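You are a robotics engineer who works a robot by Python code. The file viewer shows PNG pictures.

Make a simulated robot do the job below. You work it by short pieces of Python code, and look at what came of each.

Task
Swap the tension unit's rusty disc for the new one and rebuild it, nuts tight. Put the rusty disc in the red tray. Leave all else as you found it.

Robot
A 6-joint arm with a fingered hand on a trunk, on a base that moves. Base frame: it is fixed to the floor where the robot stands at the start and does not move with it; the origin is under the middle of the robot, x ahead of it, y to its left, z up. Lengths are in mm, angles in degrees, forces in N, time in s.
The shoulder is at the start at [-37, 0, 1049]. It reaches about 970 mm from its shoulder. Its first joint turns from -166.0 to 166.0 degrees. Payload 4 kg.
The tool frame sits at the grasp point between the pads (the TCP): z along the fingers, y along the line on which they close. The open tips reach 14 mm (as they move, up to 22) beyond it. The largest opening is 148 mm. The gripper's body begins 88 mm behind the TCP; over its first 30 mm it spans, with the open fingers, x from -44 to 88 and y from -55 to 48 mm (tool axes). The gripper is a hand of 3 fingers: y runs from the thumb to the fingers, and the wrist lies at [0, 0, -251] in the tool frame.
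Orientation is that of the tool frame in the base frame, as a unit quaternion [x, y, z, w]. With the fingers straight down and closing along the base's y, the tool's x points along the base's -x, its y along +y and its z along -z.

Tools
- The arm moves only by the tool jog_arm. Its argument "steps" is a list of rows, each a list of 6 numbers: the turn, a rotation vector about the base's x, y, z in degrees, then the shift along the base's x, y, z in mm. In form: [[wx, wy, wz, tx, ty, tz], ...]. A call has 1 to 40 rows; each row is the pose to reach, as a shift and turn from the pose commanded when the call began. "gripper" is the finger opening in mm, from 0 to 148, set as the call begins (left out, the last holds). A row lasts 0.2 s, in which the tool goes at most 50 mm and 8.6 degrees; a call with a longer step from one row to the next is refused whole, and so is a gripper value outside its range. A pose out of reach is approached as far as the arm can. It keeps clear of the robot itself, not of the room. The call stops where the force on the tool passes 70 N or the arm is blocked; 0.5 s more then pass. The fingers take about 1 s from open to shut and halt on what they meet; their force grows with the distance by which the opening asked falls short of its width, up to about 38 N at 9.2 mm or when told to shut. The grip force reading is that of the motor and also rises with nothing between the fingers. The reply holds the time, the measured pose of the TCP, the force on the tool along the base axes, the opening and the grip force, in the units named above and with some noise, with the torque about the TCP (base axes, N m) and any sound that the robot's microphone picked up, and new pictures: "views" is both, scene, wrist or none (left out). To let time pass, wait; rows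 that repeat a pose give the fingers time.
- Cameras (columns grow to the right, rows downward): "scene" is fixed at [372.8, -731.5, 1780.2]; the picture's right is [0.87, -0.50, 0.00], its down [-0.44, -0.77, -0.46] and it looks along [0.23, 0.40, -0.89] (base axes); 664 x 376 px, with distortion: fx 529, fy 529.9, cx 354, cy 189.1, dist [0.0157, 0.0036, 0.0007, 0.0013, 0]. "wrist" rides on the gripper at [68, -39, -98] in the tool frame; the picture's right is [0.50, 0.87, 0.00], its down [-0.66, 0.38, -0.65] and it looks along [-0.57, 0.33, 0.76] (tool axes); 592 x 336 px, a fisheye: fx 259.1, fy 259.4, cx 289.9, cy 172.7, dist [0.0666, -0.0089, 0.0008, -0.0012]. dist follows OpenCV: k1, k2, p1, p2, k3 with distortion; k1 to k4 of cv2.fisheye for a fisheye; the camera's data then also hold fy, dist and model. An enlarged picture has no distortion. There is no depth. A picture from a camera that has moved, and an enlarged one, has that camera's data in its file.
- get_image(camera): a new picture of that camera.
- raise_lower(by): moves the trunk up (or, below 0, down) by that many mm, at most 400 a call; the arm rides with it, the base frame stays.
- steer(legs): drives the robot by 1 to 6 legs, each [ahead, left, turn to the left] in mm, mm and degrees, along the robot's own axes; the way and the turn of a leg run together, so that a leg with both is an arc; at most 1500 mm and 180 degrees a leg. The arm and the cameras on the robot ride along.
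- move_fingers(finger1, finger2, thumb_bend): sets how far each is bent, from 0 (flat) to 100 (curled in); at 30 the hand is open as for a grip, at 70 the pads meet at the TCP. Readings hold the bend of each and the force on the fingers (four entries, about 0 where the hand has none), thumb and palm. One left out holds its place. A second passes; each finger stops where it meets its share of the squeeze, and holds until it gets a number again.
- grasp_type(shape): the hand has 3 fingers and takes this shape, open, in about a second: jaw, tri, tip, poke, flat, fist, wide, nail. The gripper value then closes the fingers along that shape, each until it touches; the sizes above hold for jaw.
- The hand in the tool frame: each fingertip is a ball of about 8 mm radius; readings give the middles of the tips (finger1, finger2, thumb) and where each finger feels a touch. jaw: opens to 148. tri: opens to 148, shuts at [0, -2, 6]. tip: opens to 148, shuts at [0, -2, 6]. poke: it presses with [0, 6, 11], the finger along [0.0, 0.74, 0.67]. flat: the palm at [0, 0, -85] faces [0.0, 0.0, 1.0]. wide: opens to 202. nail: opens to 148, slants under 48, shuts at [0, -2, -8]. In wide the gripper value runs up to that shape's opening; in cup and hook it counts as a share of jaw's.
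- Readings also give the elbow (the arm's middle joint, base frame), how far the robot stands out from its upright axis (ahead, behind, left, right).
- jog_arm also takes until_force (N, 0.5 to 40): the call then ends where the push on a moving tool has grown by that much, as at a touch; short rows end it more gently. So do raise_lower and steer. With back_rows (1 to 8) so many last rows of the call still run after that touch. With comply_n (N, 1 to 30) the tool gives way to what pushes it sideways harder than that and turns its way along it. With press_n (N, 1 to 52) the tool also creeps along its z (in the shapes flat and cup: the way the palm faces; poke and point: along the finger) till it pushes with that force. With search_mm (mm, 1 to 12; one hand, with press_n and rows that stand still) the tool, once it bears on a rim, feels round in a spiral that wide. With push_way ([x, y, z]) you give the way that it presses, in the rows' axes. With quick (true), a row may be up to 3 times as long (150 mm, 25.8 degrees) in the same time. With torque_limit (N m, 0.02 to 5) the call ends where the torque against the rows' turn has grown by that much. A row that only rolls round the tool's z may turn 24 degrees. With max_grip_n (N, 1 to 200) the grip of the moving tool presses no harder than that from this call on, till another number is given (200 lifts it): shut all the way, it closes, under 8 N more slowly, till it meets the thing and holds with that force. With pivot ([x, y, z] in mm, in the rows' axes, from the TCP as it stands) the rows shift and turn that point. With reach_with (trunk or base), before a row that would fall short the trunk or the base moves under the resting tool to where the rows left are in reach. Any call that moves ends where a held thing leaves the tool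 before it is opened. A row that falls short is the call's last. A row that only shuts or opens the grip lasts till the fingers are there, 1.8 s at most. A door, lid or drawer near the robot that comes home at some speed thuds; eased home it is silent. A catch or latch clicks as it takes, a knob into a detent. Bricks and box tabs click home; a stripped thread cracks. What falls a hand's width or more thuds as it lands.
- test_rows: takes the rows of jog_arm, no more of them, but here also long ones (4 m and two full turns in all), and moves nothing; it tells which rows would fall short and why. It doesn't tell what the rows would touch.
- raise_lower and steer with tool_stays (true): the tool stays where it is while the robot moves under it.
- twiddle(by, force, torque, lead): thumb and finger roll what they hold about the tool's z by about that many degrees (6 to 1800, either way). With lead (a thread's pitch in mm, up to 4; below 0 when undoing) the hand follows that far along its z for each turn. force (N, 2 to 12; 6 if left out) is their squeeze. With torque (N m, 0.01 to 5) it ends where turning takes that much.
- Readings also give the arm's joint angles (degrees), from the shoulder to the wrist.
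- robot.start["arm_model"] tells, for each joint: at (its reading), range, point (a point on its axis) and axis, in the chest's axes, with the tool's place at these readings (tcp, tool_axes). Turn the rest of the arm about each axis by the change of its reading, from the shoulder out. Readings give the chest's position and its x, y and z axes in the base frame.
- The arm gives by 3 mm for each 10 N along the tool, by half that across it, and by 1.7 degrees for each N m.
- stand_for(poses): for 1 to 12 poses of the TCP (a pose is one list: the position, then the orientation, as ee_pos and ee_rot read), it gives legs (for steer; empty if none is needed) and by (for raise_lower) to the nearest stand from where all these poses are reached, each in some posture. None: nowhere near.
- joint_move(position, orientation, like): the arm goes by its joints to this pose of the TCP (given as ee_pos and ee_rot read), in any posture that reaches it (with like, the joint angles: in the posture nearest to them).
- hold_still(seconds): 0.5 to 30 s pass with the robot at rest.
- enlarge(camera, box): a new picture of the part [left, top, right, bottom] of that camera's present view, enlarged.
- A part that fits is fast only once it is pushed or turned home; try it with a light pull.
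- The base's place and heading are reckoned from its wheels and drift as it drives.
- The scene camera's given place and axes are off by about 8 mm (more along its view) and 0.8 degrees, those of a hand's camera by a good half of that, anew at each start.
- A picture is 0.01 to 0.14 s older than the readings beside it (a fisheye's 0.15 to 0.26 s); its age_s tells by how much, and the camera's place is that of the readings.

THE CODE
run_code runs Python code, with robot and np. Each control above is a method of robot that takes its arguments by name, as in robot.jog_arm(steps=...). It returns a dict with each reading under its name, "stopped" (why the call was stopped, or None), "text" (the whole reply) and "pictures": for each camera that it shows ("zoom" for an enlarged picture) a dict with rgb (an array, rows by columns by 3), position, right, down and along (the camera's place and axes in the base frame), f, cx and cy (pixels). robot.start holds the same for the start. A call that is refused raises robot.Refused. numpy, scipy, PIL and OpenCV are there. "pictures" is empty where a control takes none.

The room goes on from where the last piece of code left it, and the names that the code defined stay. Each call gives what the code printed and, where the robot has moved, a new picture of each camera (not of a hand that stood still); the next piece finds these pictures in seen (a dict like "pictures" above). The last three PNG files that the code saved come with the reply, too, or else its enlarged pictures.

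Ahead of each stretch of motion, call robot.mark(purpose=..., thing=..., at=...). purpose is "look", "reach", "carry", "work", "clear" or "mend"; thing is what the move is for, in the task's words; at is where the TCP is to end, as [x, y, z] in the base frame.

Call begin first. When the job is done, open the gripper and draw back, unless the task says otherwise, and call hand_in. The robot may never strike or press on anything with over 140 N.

Request:
begin()

```text
The code runs in /workdir/runs/start0.
time: 0.0
ee_pos: [260.2, -333.7, 1044.3]
ee_rot: [0.0, 1.0, 0.0, 0.0]
ft_force: [-0.2, -0.1, -0.4]
torque: [-0.03, -0.01, 0.03]
gripper_width: 147.9
grasp_force: 0.0
shape: jaw
bend: [30.0, 30.0, 30.0]
finger forces: [0.1, 0.1, 0.0, 0.1, 0.0, 0.0]
fingertips: [[70.8, 40.8, 6.0], [-70.9, 41.0, 6.3], [0.4, -81.6, 6.0]]
joint angles: [53.5, 5.8, 0.0, 102.6, 9.1, 65.7, -146.8]
elbow: [71.6, -58.0, 1404.0]
trunk travel left (down, up): [-200.0, 117.0]
robot x, y, heading: [1.9, 2.2, -0.0]
stands out: [342.0, 309.0, 347.0, 425.0]
chest position: [-67.3, -0.2, 1054.2]
chest axes: [[0.9839, 0.0, -0.1789], [0.0, 1.0, 0.0], [0.1789, 0.0, 0.9839]]
at 0 s; pictures: scene, wrist
```

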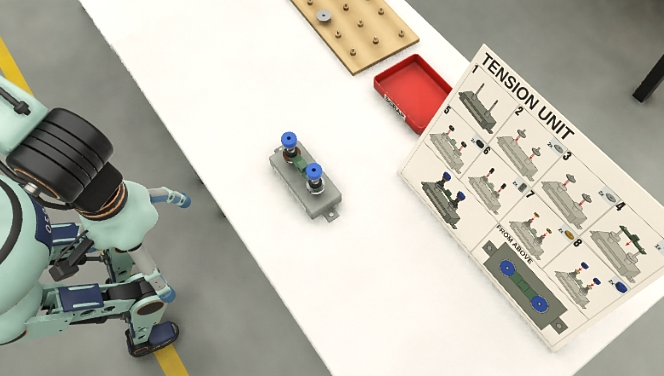

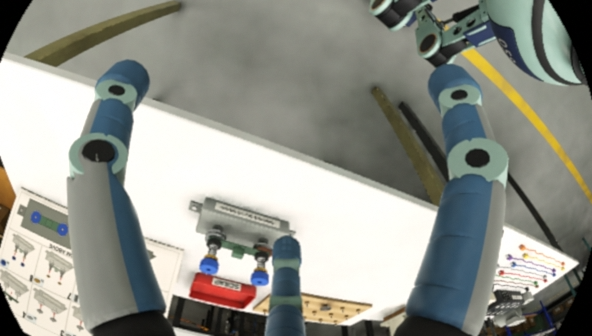

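```python
from PIL import Image
print(robot.start.keys())
print(robot.start['text'] if 'text' in robot.start else '')
for k,v in robot.start['pictures'].items():
    print(k,{a:(b if a!='rgb' else b.shape) for a,b in v.items()})
print(robot.start['arm_model'])
def Z(cam,box,name):
    r=robot.enlarge(camera=cam,box=box)
    p=r['pictures']['zoom']
    Image.fromarray(p['rgb']).save(name)
    return p
z1=Z('scene',[400,40,560,200],'z1.png')
z2=Z('scene',[500,120,664,280],'z2.png')
z3=Z('scene',[250,115,360,235],'z3.png')
print({a:(b if a!='rgb' else b.shape) for a,b in z3.items()})
```

```text
dict_keys(['stopped', 'text', 'time', 'ee_pos', 'ee_rot', 'ft_force', 'torque', 'gripper_width', 'grasp_force', 'shape', 'bend', 'finger forces', 'fingertips', 'joint angles', 'elbow', 'trunk travel left (down, up)', 'robot x, y, heading', 'stands out', 'chest position', 'chest axes', 'pictures', 'arm_model'])
time: 0.0
ee_pos: [260.2, -333.7, 1044.3]
ee_rot: [0.0, 1.0, 0.0, 0.0]
ft_force: [-0.2, -0.1, -0.4]
torque: [-0.03, -0.01, 0.03]
gripper_width: 147.9
grasp_force: 0.0
shape: jaw
bend: [30.0, 30.0, 30.0]
finger forces: [0.1, 0.1, 0.0, 0.1, 0.0, 0.0]
fingertips: [[70.8, 40.8, 6.0], [-70.9, 41.0, 6.3], [0.4, -81.6, 6.0]]
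joint angles: [53.5, 5.8, 0.0, 102.6, 9.1, 65.7, -146.8]
elbow: [71.6, -58.0, 1404.0]
trunk travel left (down, up): [-200.0, 117.0]
robot x, y, heading: [1.9, 2.2, -0.0]
stands out: [342.0, 309.0, 347.0, 425.0]
chest position: [-67.3, -0.2, 1054.2]
chest axes: [[0.9839, 0.0, -0.1789], [0.0, 1.0, 0.0], [0.1789, 0.0, 0.9839]]
scene {'position': array([ 372.8, -731.5, 1780.2]), 'right': array([ 0.8688, -0.4952,  0.    ]), 'down': array([-0.4406, -0.7731, -0.4563]), 'along': array([ 0.2259,  0.3964, -0.8898]), 'f': 529.0, 'cx': 354.0, 'cy': 189.1, 'fy': 529.9, 'dist': array([0.0157, 0.0036, 0.0007, 0.0013, 0.    ]), 'model': 'radial', 'age_s': 0.076, 'rgb': (376, 664, 3)}
wrist {'position': array([ 191.4, -373.2, 1141.7]), 'right': array([-5.007e-01,  8.656e-01,  1.000e-04]), 'down': array([0.6556, 0.3792, 0.6529]), 'along': array([ 0.5652,  0.327 , -0.7573]), 'f': 259.1, 'cx': 289.9, 'cy': 172.7, 'fy': 259.4, 'dist': array([ 0.0666, -0.0089,  0.0008, -0.0012]), 'model': 'fisheye', 'age_s': 0.231, 'rgb': (336, 592, 3)}
{'at': [53.45, 5.76, 0.0, 102.64, 9.08, 65.69, -146.78], 'range': [[-164.0, 164.0], [-84.0, 118.0], [0.0, 0.0], [2.0, 147.0], [-164.0, 164.0], [-115.0, 115.0], [-172.0, 172.0]], 'point': [[30.0, 0.0, -167.5], [30.0, 0.0, 0.0], [36.7, -9.1, 111.8], [74.9, -60.6, 368.7], [144.5, -154.5, 369.9], [277.3, -333.7, 295.7], [289.8, -333.7, 226.8]], 'axis': [[0.0, 0.0, -1.0], [0.8034, 0.5955, 0.0], [0.0, 0.0, 0.0], [0.8034, 0.5955, 0.0], [0.565, -0.7623, -0.3156], [0.823, 0.548, 0.1498], [0.179, 0.0, -0.9838]], 'slides': [False, False, False, False, False, False, False], 'tcp': [322.2, -333.7, 49.1], 'tool_axes': [[-0.9838, -0.0001, -0.179], [-0.0001, 1.0, 0.0], [0.179, 0.0, -0.9838]]}
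{'position': array([ 372.8, -731.5, 1780.2]), 'right': array([ 0.8688, -0.4952,  0.    ]), 'down': array([-0.4406, -0.7731, -0.4563]), 'along': array([ 0.2259,  0.3964, -0.8898]), 'f': 1663.3, 'cx': 485.9, 'cy': 232.5, 'age_s': 0.076, 'rgb': (377, 664, 3)}
at 0 s; pictures: z1.png, z2.png, z3.png
```

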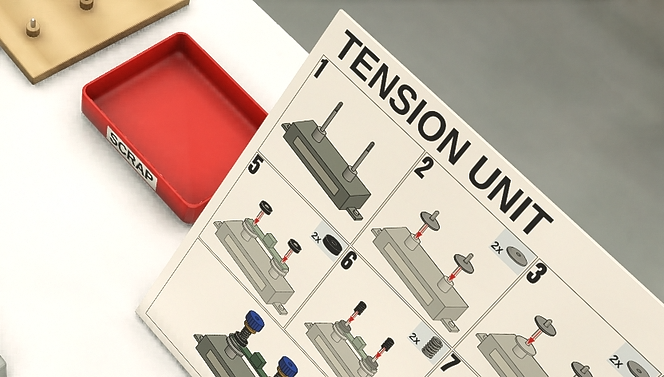

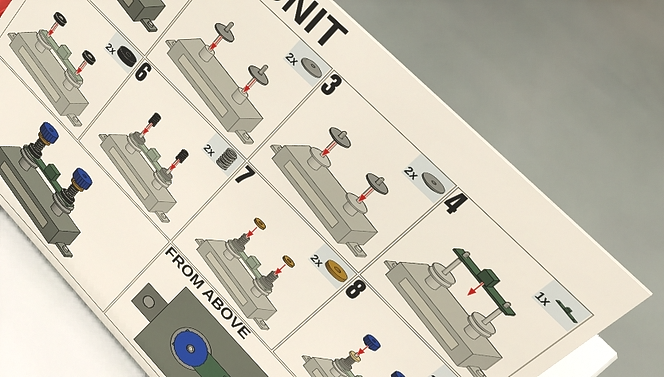

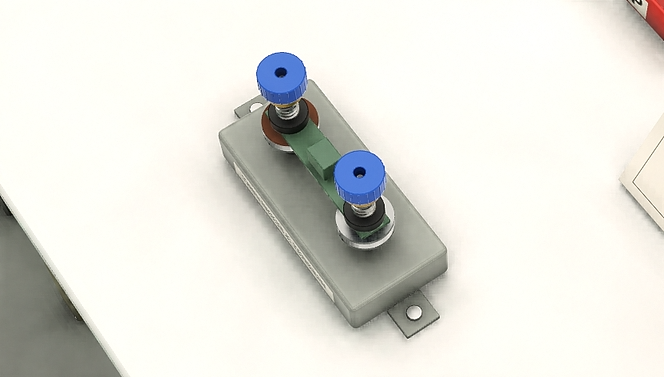

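```python
z1=Z('scene',[262,124,342,204],'z1.png')
z2=Z('scene',[285,0,425,80],'z2.png')
z3=Z('wrist',[180,190,310,300],'z3.png')
```

```text
at 0 s; pictures: z1.png, z2.png, z3.png
```

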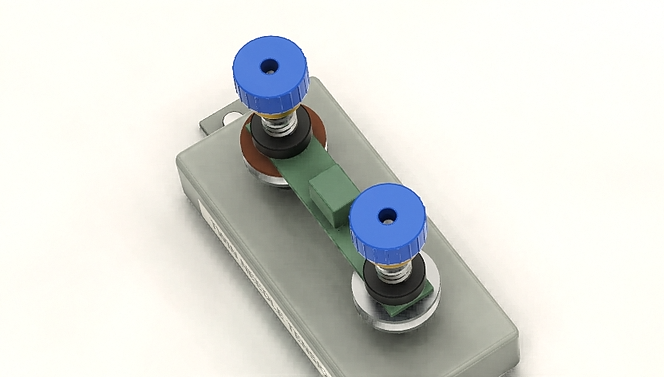

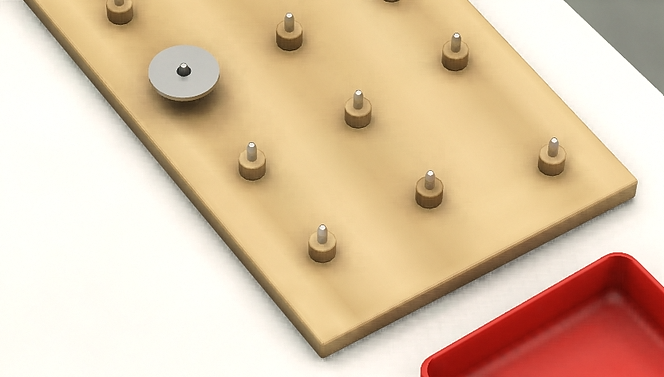

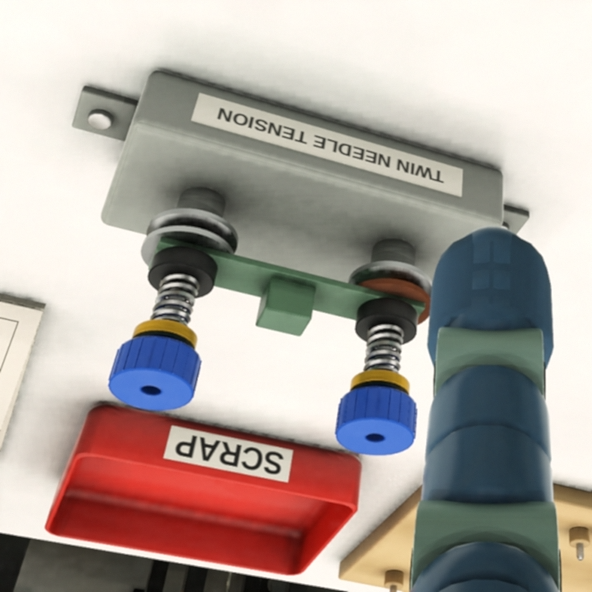

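```python
z1=Z('scene',[490,115,580,175],'z1.png')
z2=Z('scene',[530,160,640,230],'z2.png')
z3=Z('scene',[570,205,664,275],'z3.png')
```

```text
at 0 s; pictures: z1.png, z2.png, z3.png
```

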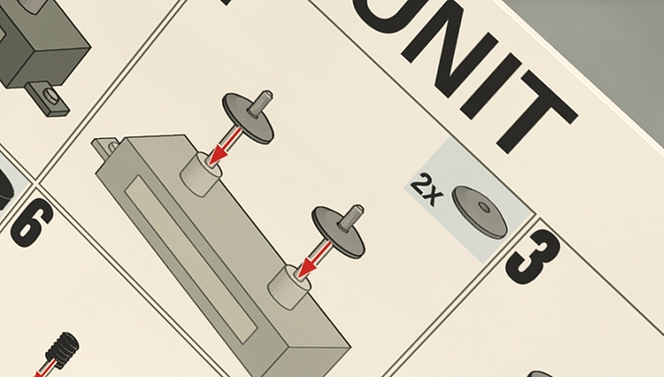

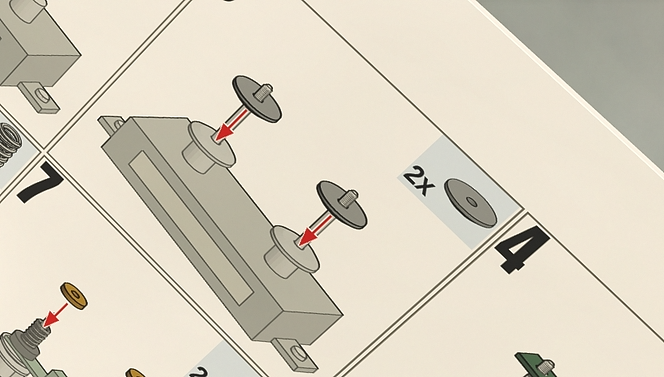

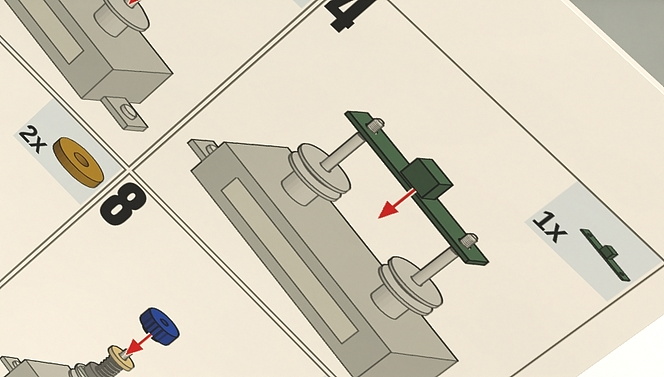

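```python
z1=Z('scene',[415,110,535,230],'z1.png')
z2=Z('scene',[495,195,635,320],'z2.png')
z3=Z('scene',[470,220,590,350],'z3.png')
```

```text
at 0 s; pictures: z1.png, z2.png, z3.png
```

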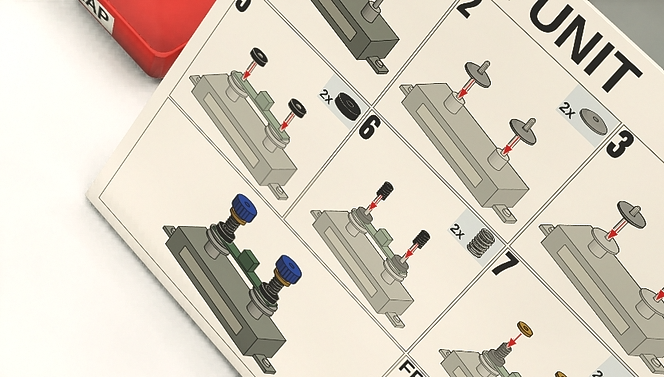

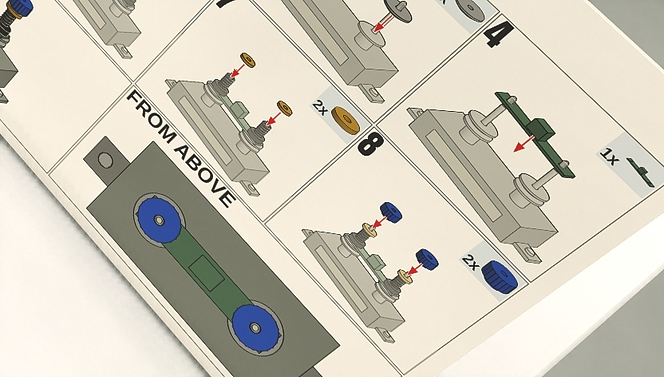

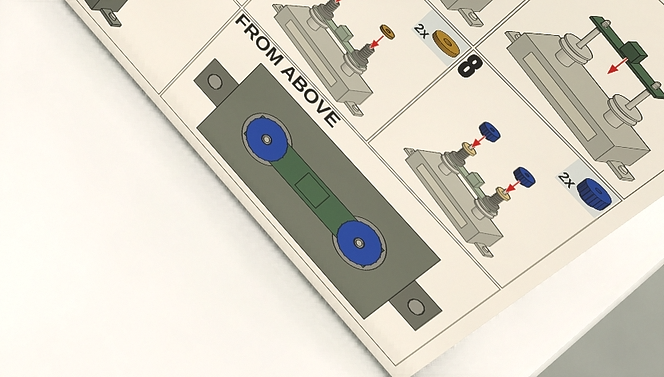

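```python
z1=Z('scene',[540,130,580,165],'z1.png')
z2=Z('scene',[590,175,630,210],'z2.png')
z3=Z('scene',[308,4,340,30],'z3.png')
```

```text
at 0 s; pictures: z1.png, z2.png, z3.png
```

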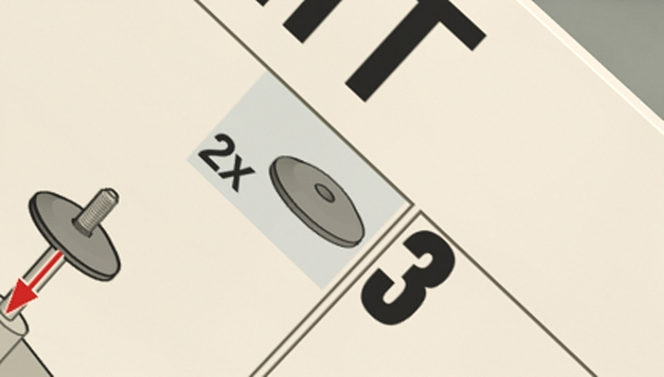

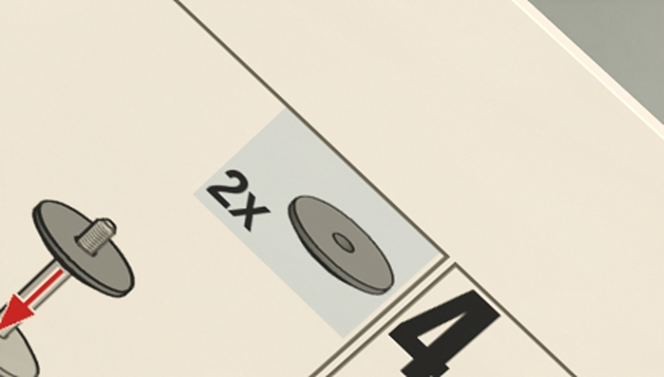

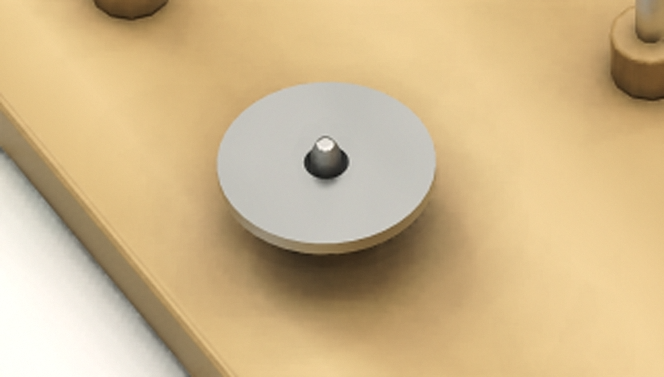

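```python
import cv2
from scipy.spatial.transform import Rotation as Rot
np.set_printoptions(precision=2,suppress=True,linewidth=160)
def ray(p,u,v):
    if 'dist' in p and p.get('model')=='fisheye':
        K=np.array([[p['f'],0,p['cx']],[0,p['fy'],p['cy']],[0,0,1]])
        x,y=cv2.fisheye.undistortPoints(np.array([[[u,v]]],float),K,np.array(p['dist'],float))[0,0]
    elif 'dist' in p:
        K=np.array([[p['f'],0,p['cx']],[0,p['fy'],p['cy']],[0,0,1]])
        x,y=cv2.undistortPoints(np.array([[[u,v]]],float),K,np.array(p['dist'],float))[0,0]
    else:
        x,y=(u-p['cx'])/p['f'],(v-p['cy'])/p['f']
    d=x*p['right']+y*p['down']+p['along']
    return np.array(p['position'],float),d/np.linalg.norm(d)
def proj(p,P):
    d=np.array(P,float)-p['position']
    c=np.array([d@p['right'],d@p['down'],d@p['along']])
    if 'dist' in p:
        K=np.array([[p['f'],0,p['cx']],[0,p['fy'],p['cy']],[0,0,1]])
        if p.get('model')=='fisheye':
            return cv2.fisheye.projectPoints(c.reshape(1,1,3),np.zeros(3),np.zeros(3),K,np.array(p['dist'],float))[0][0,0]
        return cv2.projectPoints(c.reshape(1,1,3),np.zeros(3),np.zeros(3),K,np.array(p['dist'],float))[0][0,0]
    return np.array([p['cx']+p['f']*c[0]/c[2],p['cy']+p['f']*c[1]/c[2]])
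def atz(p,u,v,z):
    o,d=ray(p,u,v); return o+d*(z-o[2])/d[2]
def tri(rays):
    A=np.zeros((3,3));b=np.zeros(3)
    for o,d in rays:
        M=np.eye(3)-np.outer(d,d);A+=M;b+=M@o
    P=np.linalg.solve(A,b)
    return P,[np.linalg.norm(np.cross(P-o,d)) for o,d in rays]
S0=Z('scene',[250,115,360,235],'z1.png')
W0=Z('wrist',[180,190,310,300],'z2.png')
B0=Z('scene',[285,0,425,80],'z3.png')
for n,s,w in [('far nut',(281,72.5),(375,437)),('near nut',(359.5,172),(150,389.5)),('near screw',(414,313),(99.5,120)),('bar knob',(323,152),(281,321))]:
    print(n,tri([ray(S0,*s),ray(W0,*w)]))
print(W0['position'],W0['along'],W0['f'],W0['cx'],W0['cy'])
```

```text
far nut (array([ 526.72, -227.95,  972.78]), [np.float64(3.423167418652835), np.float64(3.423167418652843)])
near nut (array([ 535.27, -306.36,  971.56]), [np.float64(2.5236475796295226), np.float64(2.5236475796296216)])
near screw (array([ 539.1 , -352.89,  871.18]), [np.float64(0.5570473495986021), np.float64(0.5570473495986252)])
bar knob (array([ 529.6 , -267.67,  938.8 ]), [np.float64(3.3716579372955913), np.float64(3.3716579372955398)])
[ 191.4 -373.2 1141.7] [ 0.57  0.33 -0.76] 1052.5 504.2 -31.1
at 0 s; pictures: z1.png, z2.png, z3.png
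```

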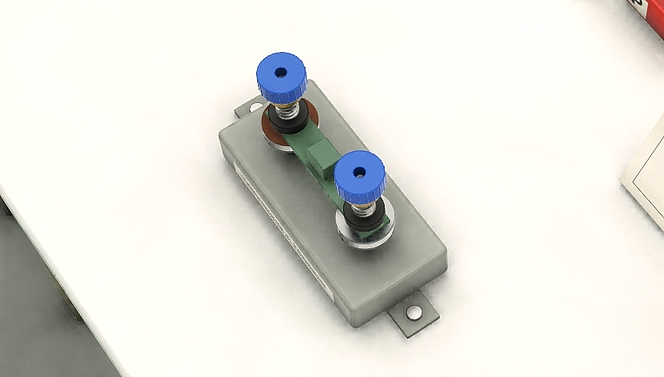

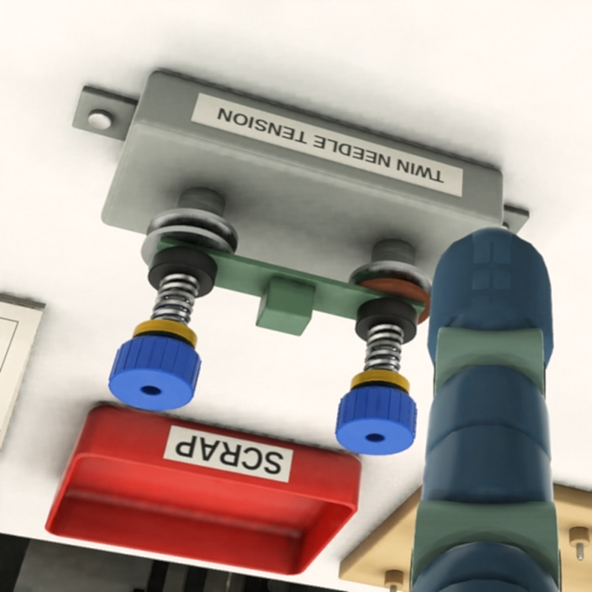

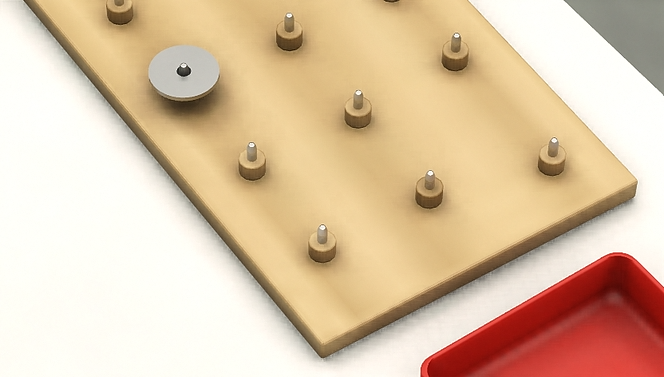

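```python
W1=Z('wrist',[250,270,390,336],'z1.png')
W2=Z('wrist',[190,220,285,295],'z2.png')
W3=Z('wrist',[470,220,590,336],'z3.png')
pegs={'a0':(322,228),'a1':(252,146),'a2disc':(183,67),'b0':(430,174),'b1':(358,93),'b2':(289,16),'c0':(554,141),'c1':(456,37)}
for k,v in pegs.items(): print(k,atz(B0,*v,910))
sc=robot.start['pictures']['scene']
for n,uv,z in [('board c1',(353,73),882),('board c2',(419,39),882),('tray1',(374,79),895),('tray2',(415,54),895),('tray3',(420,135),895),('sheet bl',(399,173),870),('sheet br',(553,350),870),('table edge',(80,0),870),('table edge',(332,376),870),('tablefar',(405,0),870)]:
    print(n,atz(sc,*uv,z))
```

```text
a0 [758.6 -49.5 910. ]
a1 [754.86   9.29 910.  ]
a2disc [750.48  68.55 910.  ]
b0 [817.53 -46.03 910.  ]
b1 [813.8   13.53 910.  ]
b2 [809.89  72.52 910.  ]
c0 [877.59 -57.13 910.  ]
c1 [872.    21.42 910.  ]
board c1 [737.5  -87.06 882.  ]
board c2 [912.45 -76.86 882.  ]
tray1 [ 762.71 -132.16  895.  ]
tray2 [ 874.11 -117.78  895.  ]
tray3 [ 770.84 -297.35  895.  ]
sheet bl [ 698.21 -338.94  870.  ]
sheet br [ 742.84 -751.14  870.  ]
table edge [290.53 427.67 870.  ]
table edge [ 402.89 -605.78  870.  ]
tablefar [956.43  49.82 870.  ]
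at 0 s; pictures: z1.png, z2.png, z3.png
```

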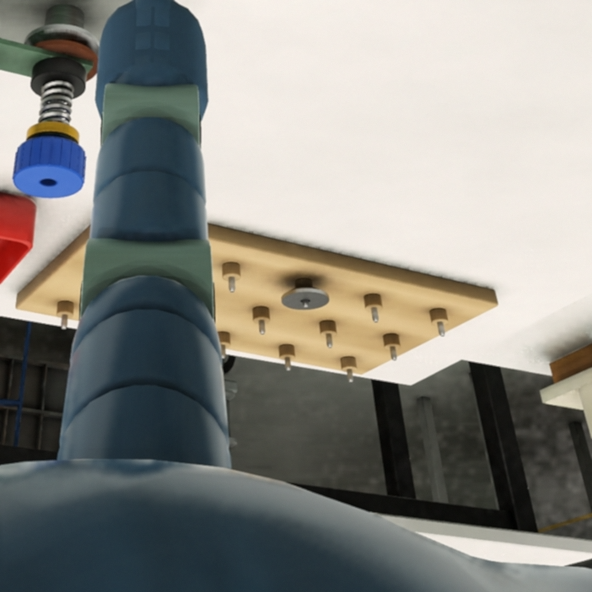

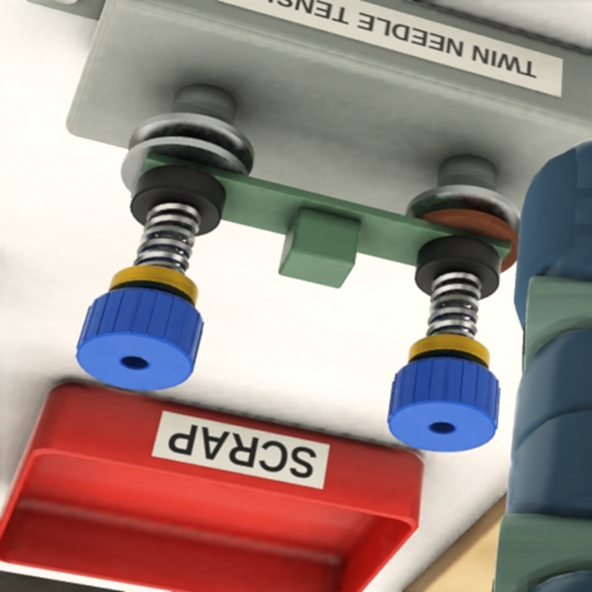

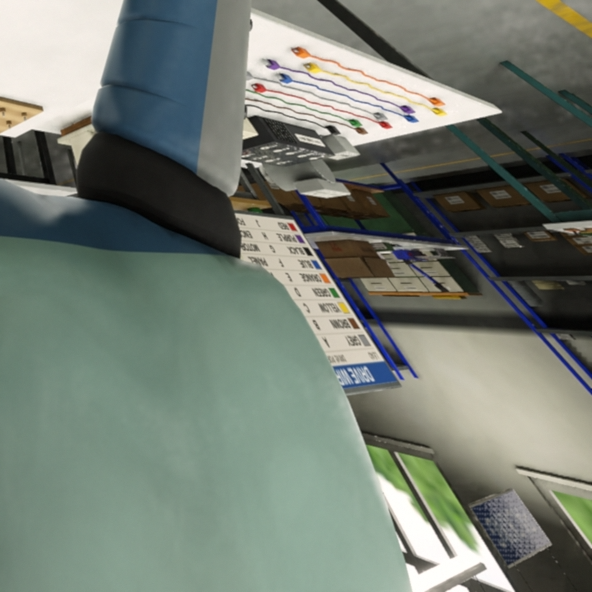

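```python
q=[0,1,0,0]
poses=[[527,-228,1020]+q,[535,-306,1020]+q,[527,-228,915]+q,[758,-50,900]+q,[742,187,900]+q,[802,190,900]+q,[875,-18,900]+q,[875,-18,1000]+q,[815,-190,890]+q]
r=robot.stand_for(poses=poses); print(r['text'])
r=robot.stand_for(poses=[p for p in poses if p[0]<870]); print(r['text'])
r=robot.stand_for(poses=poses[:3]); print(r['text'])
print(atz(sc,155,340,50),atz(sc,165,300,150))
print(tri([ray(B0,183,67),ray(W1,305,305)]), tri([ray(B0,252,146),ray(W1,232,291)]), tri([ray(B0,554,141),ray(W1,64,327)]))
Z('scene',[0,60,260,376],'z1.png'); Z('wrist',[300,0,592,260],'z2.png');Z('wrist',[0,0,330,260],'z3.png');
```

```text
legs: [[300.0, -150.0, 0.0], [0.0, 0.0, -15.0]]
by: 0.0
legs: [[300.0, -150.0, 0.0], [0.0, 0.0, -15.0]]
by: 0.0
legs: [[75.0, 0.0, 0.0]]
by: 100.0
[  -9.46 -115.49   50.  ] [ 81.54 -50.16 150.  ]
(array([757.52,  73.95, 895.45]), [np.float64(6.316923118520272), np.float64(6.316923118520261)]) (array([761.6 ,  15.16, 895.32]), [np.float64(5.3012609878350485), np.float64(5.301260987834984)]) (array([887.17, -50.04, 892.34]), [np.float64(5.316904226284815), np.float64(5.316904226284764)])
at 0 s; pictures: scene, wrist, z1.png, z2.png, z3.png
```

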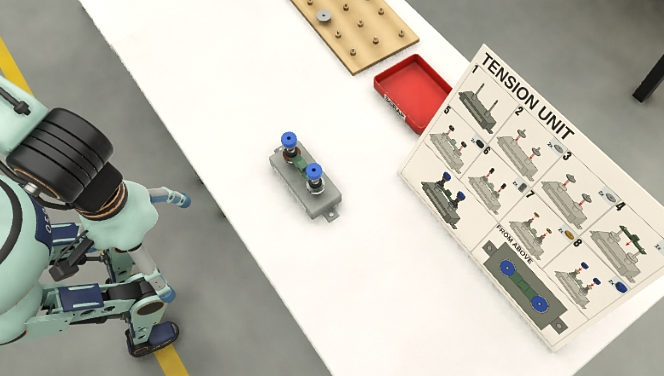

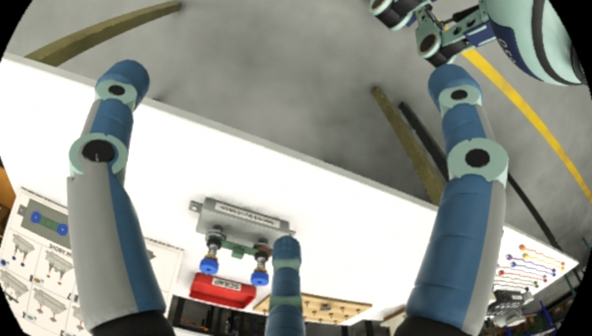

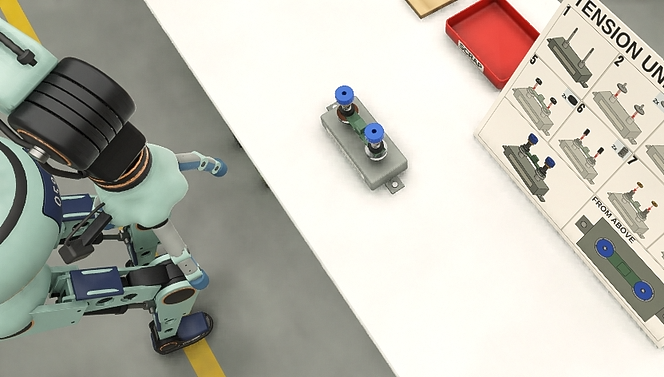

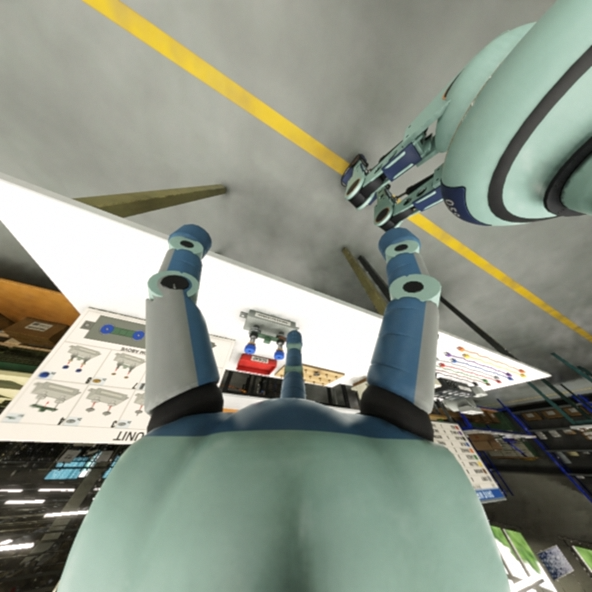

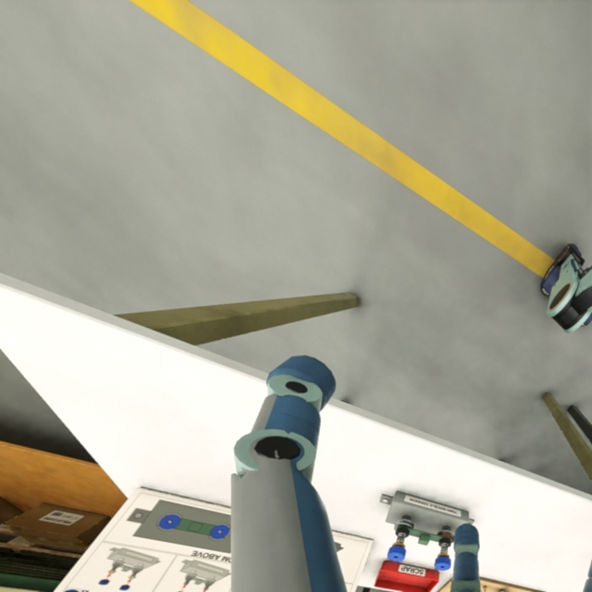

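```python
wr=robot.start['pictures']['wrist']
for uv in [(48,228),(48,250),(35,205),(20,190),(40,290)]:
    print(uv,[atz(sc,*uv,z) for z in (700,800,900)])
for uv in [(545,83),(520,72),(575,85),(500,50)]:
    print('w',uv,[atz(wr,*uv,z) for z in (700,800,900)])
Z('scene',[0,170,130,330],'z1.png'); Z('wrist',[440,0,592,130],'z2.png');
ee=np.array(robot.start['ee_pos'])
for x in (600,630,660,690):
    t=robot.test_rows(steps=[[0,0,0,*(np.array([x,0,900])-ee)]])
    print(x,t['text'])
```

```text
(48, 228) [array([ 13.55,   0.5 , 700.  ]), array([ 46.81, -67.26, 800.  ]), array([  80.07, -135.03,  900.  ])]
(48, 250) [array([ -0.03, -50.83, 700.  ]), array([  34.49, -113.85,  800.  ]), array([  69.  , -176.86,  900.  ])]
(35, 205) [array([  3.23,  70.87, 700.  ]), array([ 37.45,  -3.41, 800.  ]), array([ 71.66, -77.69, 900.  ])]
(20, 190) [array([-16.49, 125.7 , 700.  ]), array([ 19.55,  46.35, 800.  ]), array([ 55.58, -33.01, 900.  ])]
(40, 290) [array([ -37.59, -130.8 ,  700.  ]), array([   0.4 , -186.41,  800.  ]), array([  38.39, -242.02,  900.  ])]
w (545, 83) [array([ -4.37, 186.5 , 700.  ]), array([ 39.95,  59.79, 800.  ]), array([ 84.27, -66.93, 900.  ])]
w (520, 72) [array([ 36.  ,  97.17, 700.  ]), array([ 71.18,  -9.32, 800.  ]), array([ 106.36, -115.81,  900.  ])]
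w (575, 85) [array([-83.11, 287.44, 700.  ]), array([-20.96, 137.87, 800.  ]), array([ 41.19, -11.69, 900.  ])]
w (500, 50) [array([ 44.59,  13.45, 700.  ]), array([ 77.83, -74.09, 800.  ]), array([ 111.06, -161.63,  900.  ])]
600 every row is in reach
fingertips at the last pose, as now bent (base frame): [[528.0, 41.0, 894.0], [670.0, 41.0, 894.0], [599.0, -82.0, 894.0]]
630 every row is in reach
fingertips at the last pose, as now bent (base frame): [[558.0, 41.0, 894.0], [700.0, 41.0, 894.0], [629.0, -82.0, 894.0]]
660 every row is in reach
fingertips at the last pose, as now bent (base frame): [[588.0, 41.0, 894.0], [730.0, 41.0, 894.0], [659.0, -82.0, 894.0]]
690 would fall short: row 1 (row 1: the arm is stretched; short by 12.0 mm and 0.0 degrees; the last pose is in reach with the trunk moved by 50.0 mm; with reach_with the robot looks for a place from which the rows are in reach)
fingertips at the last pose, as now bent (base frame): [[618.0, 41.0, 894.0], [760.0, 41.0, 894.0], [689.0, -82.0, 894.0]]
at 0 s; pictures: scene, wrist, z1.png, z2.png
```

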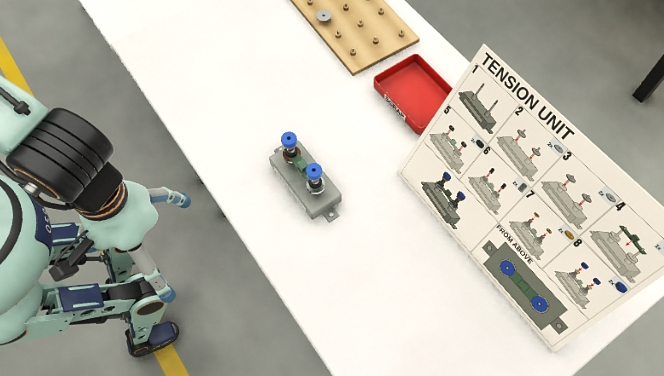

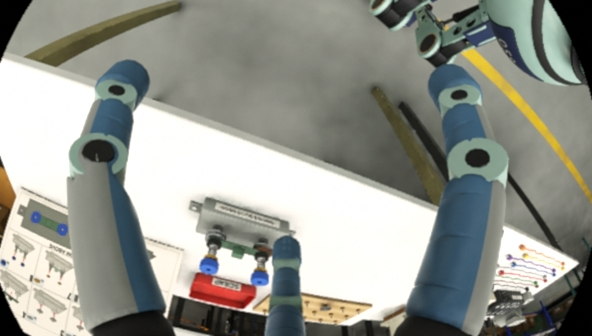

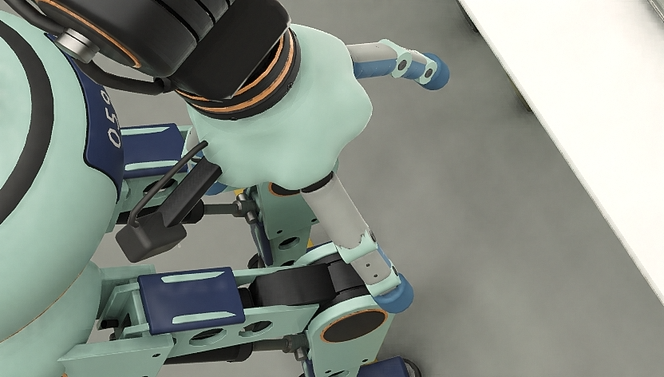

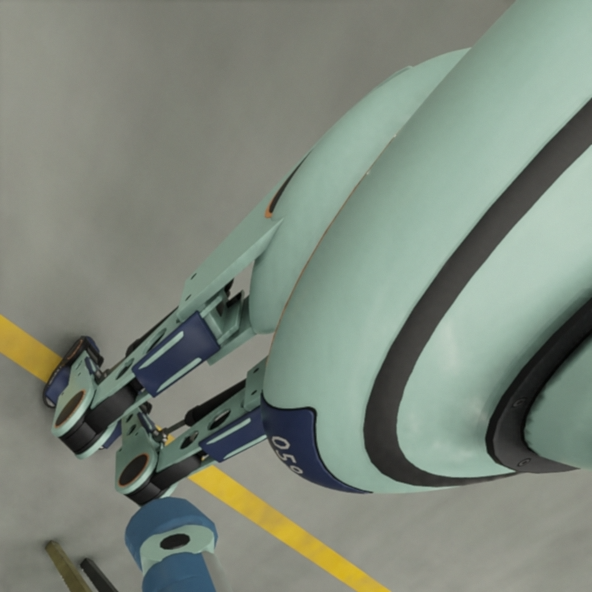

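```python
a=Z('scene',[0,170,130,330],'z1.png'); b=Z('wrist',[440,0,592,130],'z2.png');
print('label',tri([ray(a,112,125),ray(b,283,455)]))
print('knee R',tri([ray(a,355,326),ray(b,70,410)]))
for uv in [(5,56),(150,101),(330,162),(430,203)]:
    print(atz(wr,*uv,866))
import os
for f in ['z1.png','z2.png']: os.remove(f)
```

```text
label (array([ 48.22, -33.83, 766.45]), [np.float64(10.433428493469982), np.float64(10.433428493470023)])
knee R (array([  92.88, -152.13,  401.19]), [np.float64(8.636653318032288), np.float64(8.636653318032225)])
[ 410.74 -721.33  866.  ]
[ 382.58 -462.17  866.  ]
[ 353.06 -216.39  866.  ]
[335.95 -10.86 866.  ]
at 0 s; pictures: 037_zoom.png, 038_zoom.png
```

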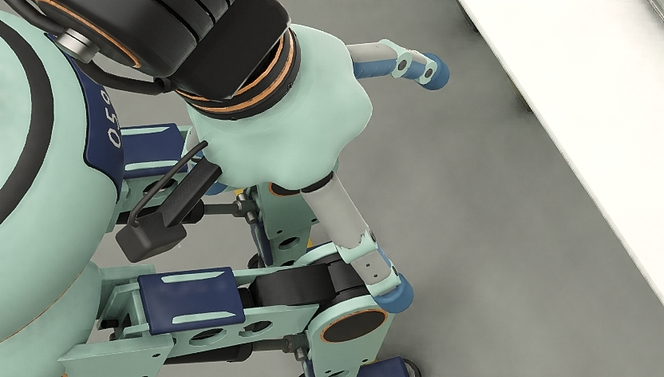

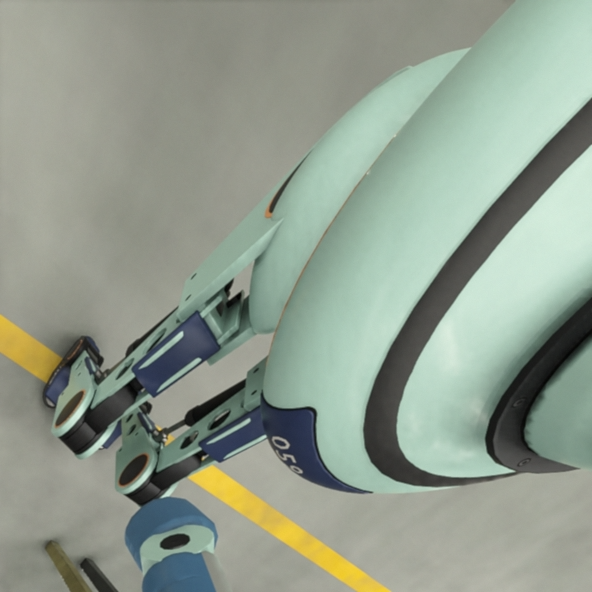

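```python
robot.mark(purpose='reach',thing='near nut of the tension unit',at=[485,-334,1044])
r=robot.steer(legs=[[225,0,0]])
print(r['text'])
```

```text
time: 6.0
ee_pos: [443.8, -333.7, 1044.3]
ee_rot: [0.001, 1.0, 0.0, 0.0]
ft_force: [0.0, 0.2, 0.8]
torque: [0.02, 0.02, 0.01]
gripper_width: 147.9
grasp_force: 0.0
shape: jaw
bend: [30.0, 30.0, 30.0]
finger forces: [0.0, 0.0, 0.0, 0.0, 0.0, 0.0]
fingertips: [[70.8, 40.8, 6.0], [-70.9, 41.0, 6.3], [0.4, -81.6, 6.0]]
joint angles: [53.5, 5.8, 0.0, 102.6, 9.1, 65.7, -146.8]
elbow: [258.8, -61.3, 1404.0]
trunk travel left (down, up): [-200.0, 117.0]
robot x, y, heading: [186.0, 3.2, -0.1]
stands out: [342.0, 309.0, 347.0, 425.0]
chest position: [118.4, -0.7, 1054.5]
chest axes: [[0.9839, -0.0024, -0.1789], [0.0024, 1.0, 0.0], [0.1789, -0.0004, 0.9839]]
stops so far: 1
stopped in leg 1: the robot was blocked (the scanner: something stands in the base's way); the commanded pose is now the measured one
at 6 s; pictures: scene, wrist
```

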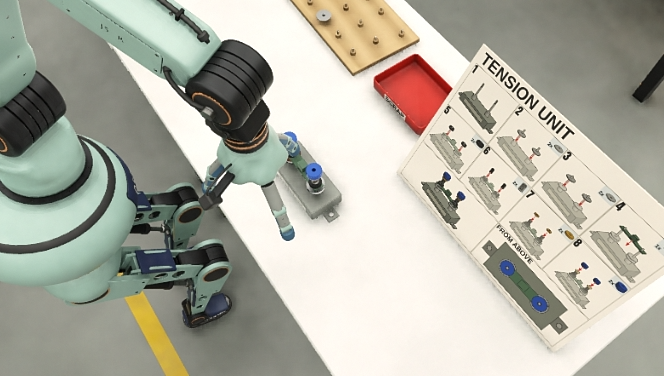

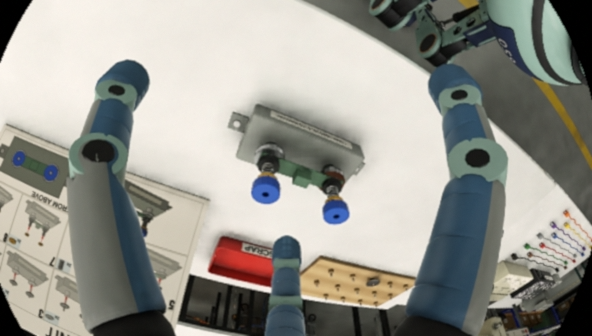

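```python
import pickle
log=[]
def pose(r): return np.array(r['ee_pos'],float),Rot.from_quat(r['ee_rot'])
def ZZ(box,name=None,cam='wrist'):
    r=robot.enlarge(camera=cam,box=box)
    p=r['pictures']['zoom']
    if name: Image.fromarray(p['rgb']).save(name)
    p['reading']={k:v for k,v in r.items() if k not in('pictures',)}
    return p
V1n=ZZ([235,135,305,210],'z1.png')
V1f=ZZ([300,155,370,230],'z2.png')
V1b=ZZ([295,240,425,320],'z3.png')
print(V1n['reading'])
for p in (V1n,V1f,V1b): print({a:b for a,b in p.items() if a not in('rgb','reading')})
```

```text
{'stopped': None, 'text': '7.76 times; it has an f, cx and cy of its own', '7.76 times; it has an f, cx and cy of its own': ''}
{'position': array([ 374.9, -373.2, 1142.6]), 'right': array([-0.5 ,  0.87,  0.  ]), 'down': array([0.66, 0.38, 0.65]), 'along': array([ 0.57,  0.33, -0.76]), 'f': 2010.9, 'cx': 453.8, 'cy': 297.7, 'age_s': 0.238}
{'position': array([ 374.9, -373.2, 1142.6]), 'right': array([-0.5 ,  0.87,  0.  ]), 'down': array([0.66, 0.38, 0.65]), 'along': array([ 0.57,  0.33, -0.76]), 'f': 1973.1, 'cx': -60.0, 'cy': 138.1, 'age_s': 0.238}
{'position': array([ 374.9, -373.2, 1142.6]), 'right': array([-0.5 ,  0.87,  0.  ]), 'down': array([0.66, 0.38, 0.65]), 'along': array([ 0.57,  0.33, -0.76]), 'f': 980.4, 'cx': -20.0, 'cy': -166.9, 'age_s': 0.238}
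at 6 s; pictures: z1.png, z2.png, z3.png
```

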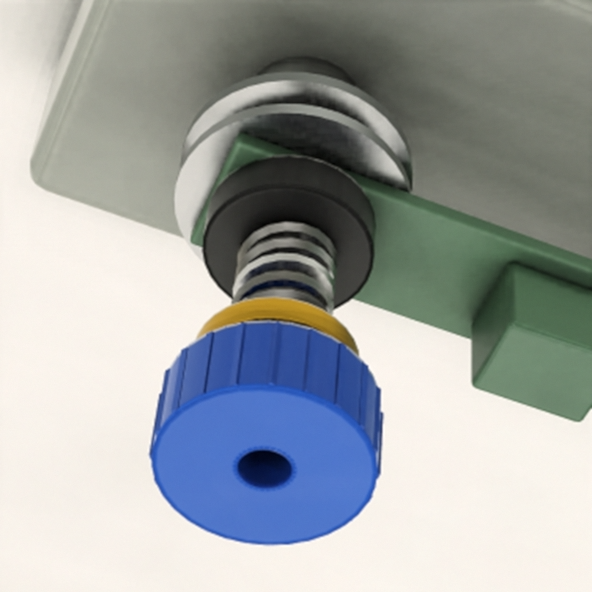

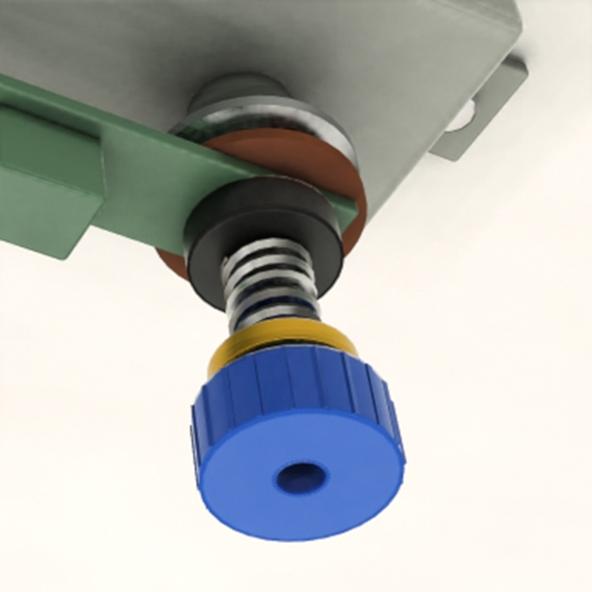

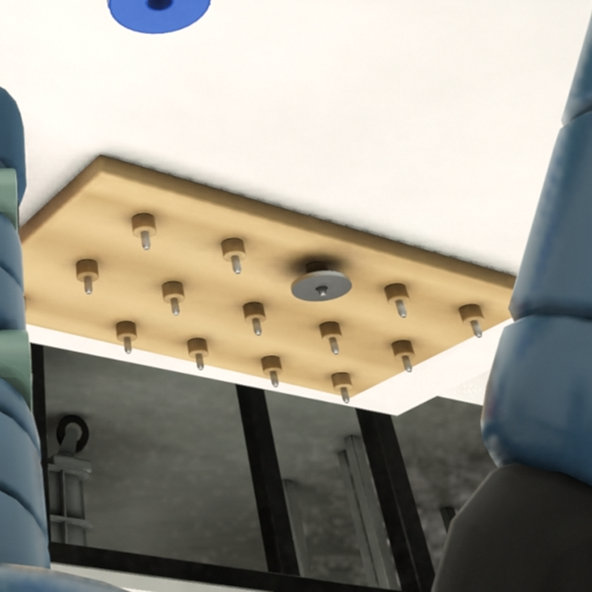

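```python
Pn,e=tri([ray(W2,135,362),ray(V1n,266,468)]);print(Pn,e)
Pf,e=tri([ray(W2,441,427),ray(V1f,302,478)]);print(Pf,e,np.linalg.norm(Pf-Pn))
from PIL import ImageDraw
def circ(p,c,rad,n=90):
    a=np.linspace(0,2*np.pi,n)
    return np.array([proj(p,[c[0]+rad*np.cos(t),c[1]+rad*np.sin(t),c[2]]) for t in a])
def overlay(p,circs,name,scale=2,pts=()):
    im=Image.fromarray(p['rgb']).resize((p['rgb'].shape[1]*scale,p['rgb'].shape[0]*scale),Image.LANCZOS);d=ImageDraw.Draw(im)
    for c,rad in circs:
        q=(circ(p,c,rad)+0.5)*scale-0.5
        d.line([tuple(x) for x in q],fill=(255,0,0),width=1)
    for P in pts:
        u,v=(proj(p,P)+0.5)*scale-0.5
        d.line([(u-6,v),(u+6,v)],fill=(255,0,255));d.line([(u,v-6),(u,v+6)],fill=(255,0,255))
    im.save(name)
from scipy.optimize import least_squares
def fitcirc(p,uvs,xy=None,z=None,rad=None,z0=940):
    # fit a horizontal circle to picked edge points; known: xy (solve z, r) or z (solve xy, r)
    def unpack(x):
        if xy is not None: return xy[0],xy[1],x[0],x[1]
        if z is not None: return x[0],x[1],z,x[2]
        return x[0],x[1],x[2],rad
    def res(x):
        cx,cy,cz,rr=unpack(x)
        return [np.hypot(*(atz(p,u,v,cz)[:2]-[cx,cy]))-rr for u,v in uvs]
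    m=np.mean([atz(p,u,v,z if z is not None else z0) for u,v in uvs],axis=0)
    x0=[z0,10] if xy is not None else ([m[0],m[1],10] if z is not None else [m[0],m[1],z0])
    s=least_squares(res,x0); return np.array(unpack(s.x)),np.abs(s.fun).max()
print('nut top',fitcirc(V1n,[(152,460),(265,385),(379,470),(270,544),(190,522),(345,520),(200,400),(340,408)],xy=Pn,z0=970))
print('nut bottom',fitcirc(V1n,[(265,321),(200,337),(330,335),(166,372),(372,378)],xy=Pn,z0=958))
print('washer bottom',fitcirc(V1n,[(275,297),(225,308),(330,313),(198,335),(357,345)],xy=Pn,z0=950))
print('spring bottom',fitcirc(V1n,[(287,222),(250,234),(322,233),(237,255),(335,255)],xy=Pn,z0=935))
print('spacer top',fitcirc(V1n,[(288,185),(205,248),(372,258),(230,205),(350,210),(222,293),(345,300)],xy=Pn,z0=935))
print('spacer bottom',fitcirc(V1n,[(295,156),(240,170),(350,177),(211,205),(374,215)],xy=Pn,z0=928))
print('updisc top',fitcirc(V1n,[(290,116),(176,205),(205,150),(385,152),(186,240),(345,125)],xy=Pn,z0=925))
print('updisc edge bottom',fitcirc(V1n,[(290,104),(205,137),(385,139),(345,112)],xy=Pn,z0=922))
print('lowdisc edge top',fitcirc(V1n,[(295,81),(210,112),(385,117),(350,92)],xy=Pn,z0=918))
print('lowdisc edge bottom',fitcirc(V1n,[(297,71),(210,102),(385,105),(350,81)],xy=Pn,z0=916))
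```

```text
[ 540.84 -305.77  968.  ] [np.float64(1.4170493863826712), np.float64(1.417049386382607)]
[ 531.65 -227.97  969.94] [np.float64(1.7355084554612135), np.float64(1.735508455461198)] 78.36475199942507
nut top (array([ 540.84, -305.77,  969.  ,   13.88]), np.float64(1.220463228552159))
nut bottom (array([ 540.84, -305.77,  956.91,   13.51]), np.float64(0.9319831236664236))
washer bottom (array([ 540.84, -305.77,  949.47,   10.88]), np.float64(1.2200728655819226))
spring bottom (array([ 540.84, -305.77,  928.59,    6.61]), np.float64(1.345437090932787))
spacer top (array([ 540.84, -305.77,  927.57,   11.67]), np.float64(1.57735185997233))
spacer bottom (array([ 540.84, -305.77,  920.7 ,   11.65]), np.float64(1.5243842784334358))
updisc top (array([ 540.84, -305.77,  916.35,   15.72]), np.float64(1.7495942521411205))
updisc edge bottom (array([ 540.84, -305.77,  912.86,   15.48]), np.float64(1.5154430914708517))
lowdisc edge top (array([ 540.84, -305.77,  907.58,   15.57]), np.float64(1.387737510772741))
lowdisc edge bottom (array([ 540.84, -305.77,  905.11,   15.68]), np.float64(1.3531144037678509))
at 6 s; pictures: none, as the robot has not moved
```

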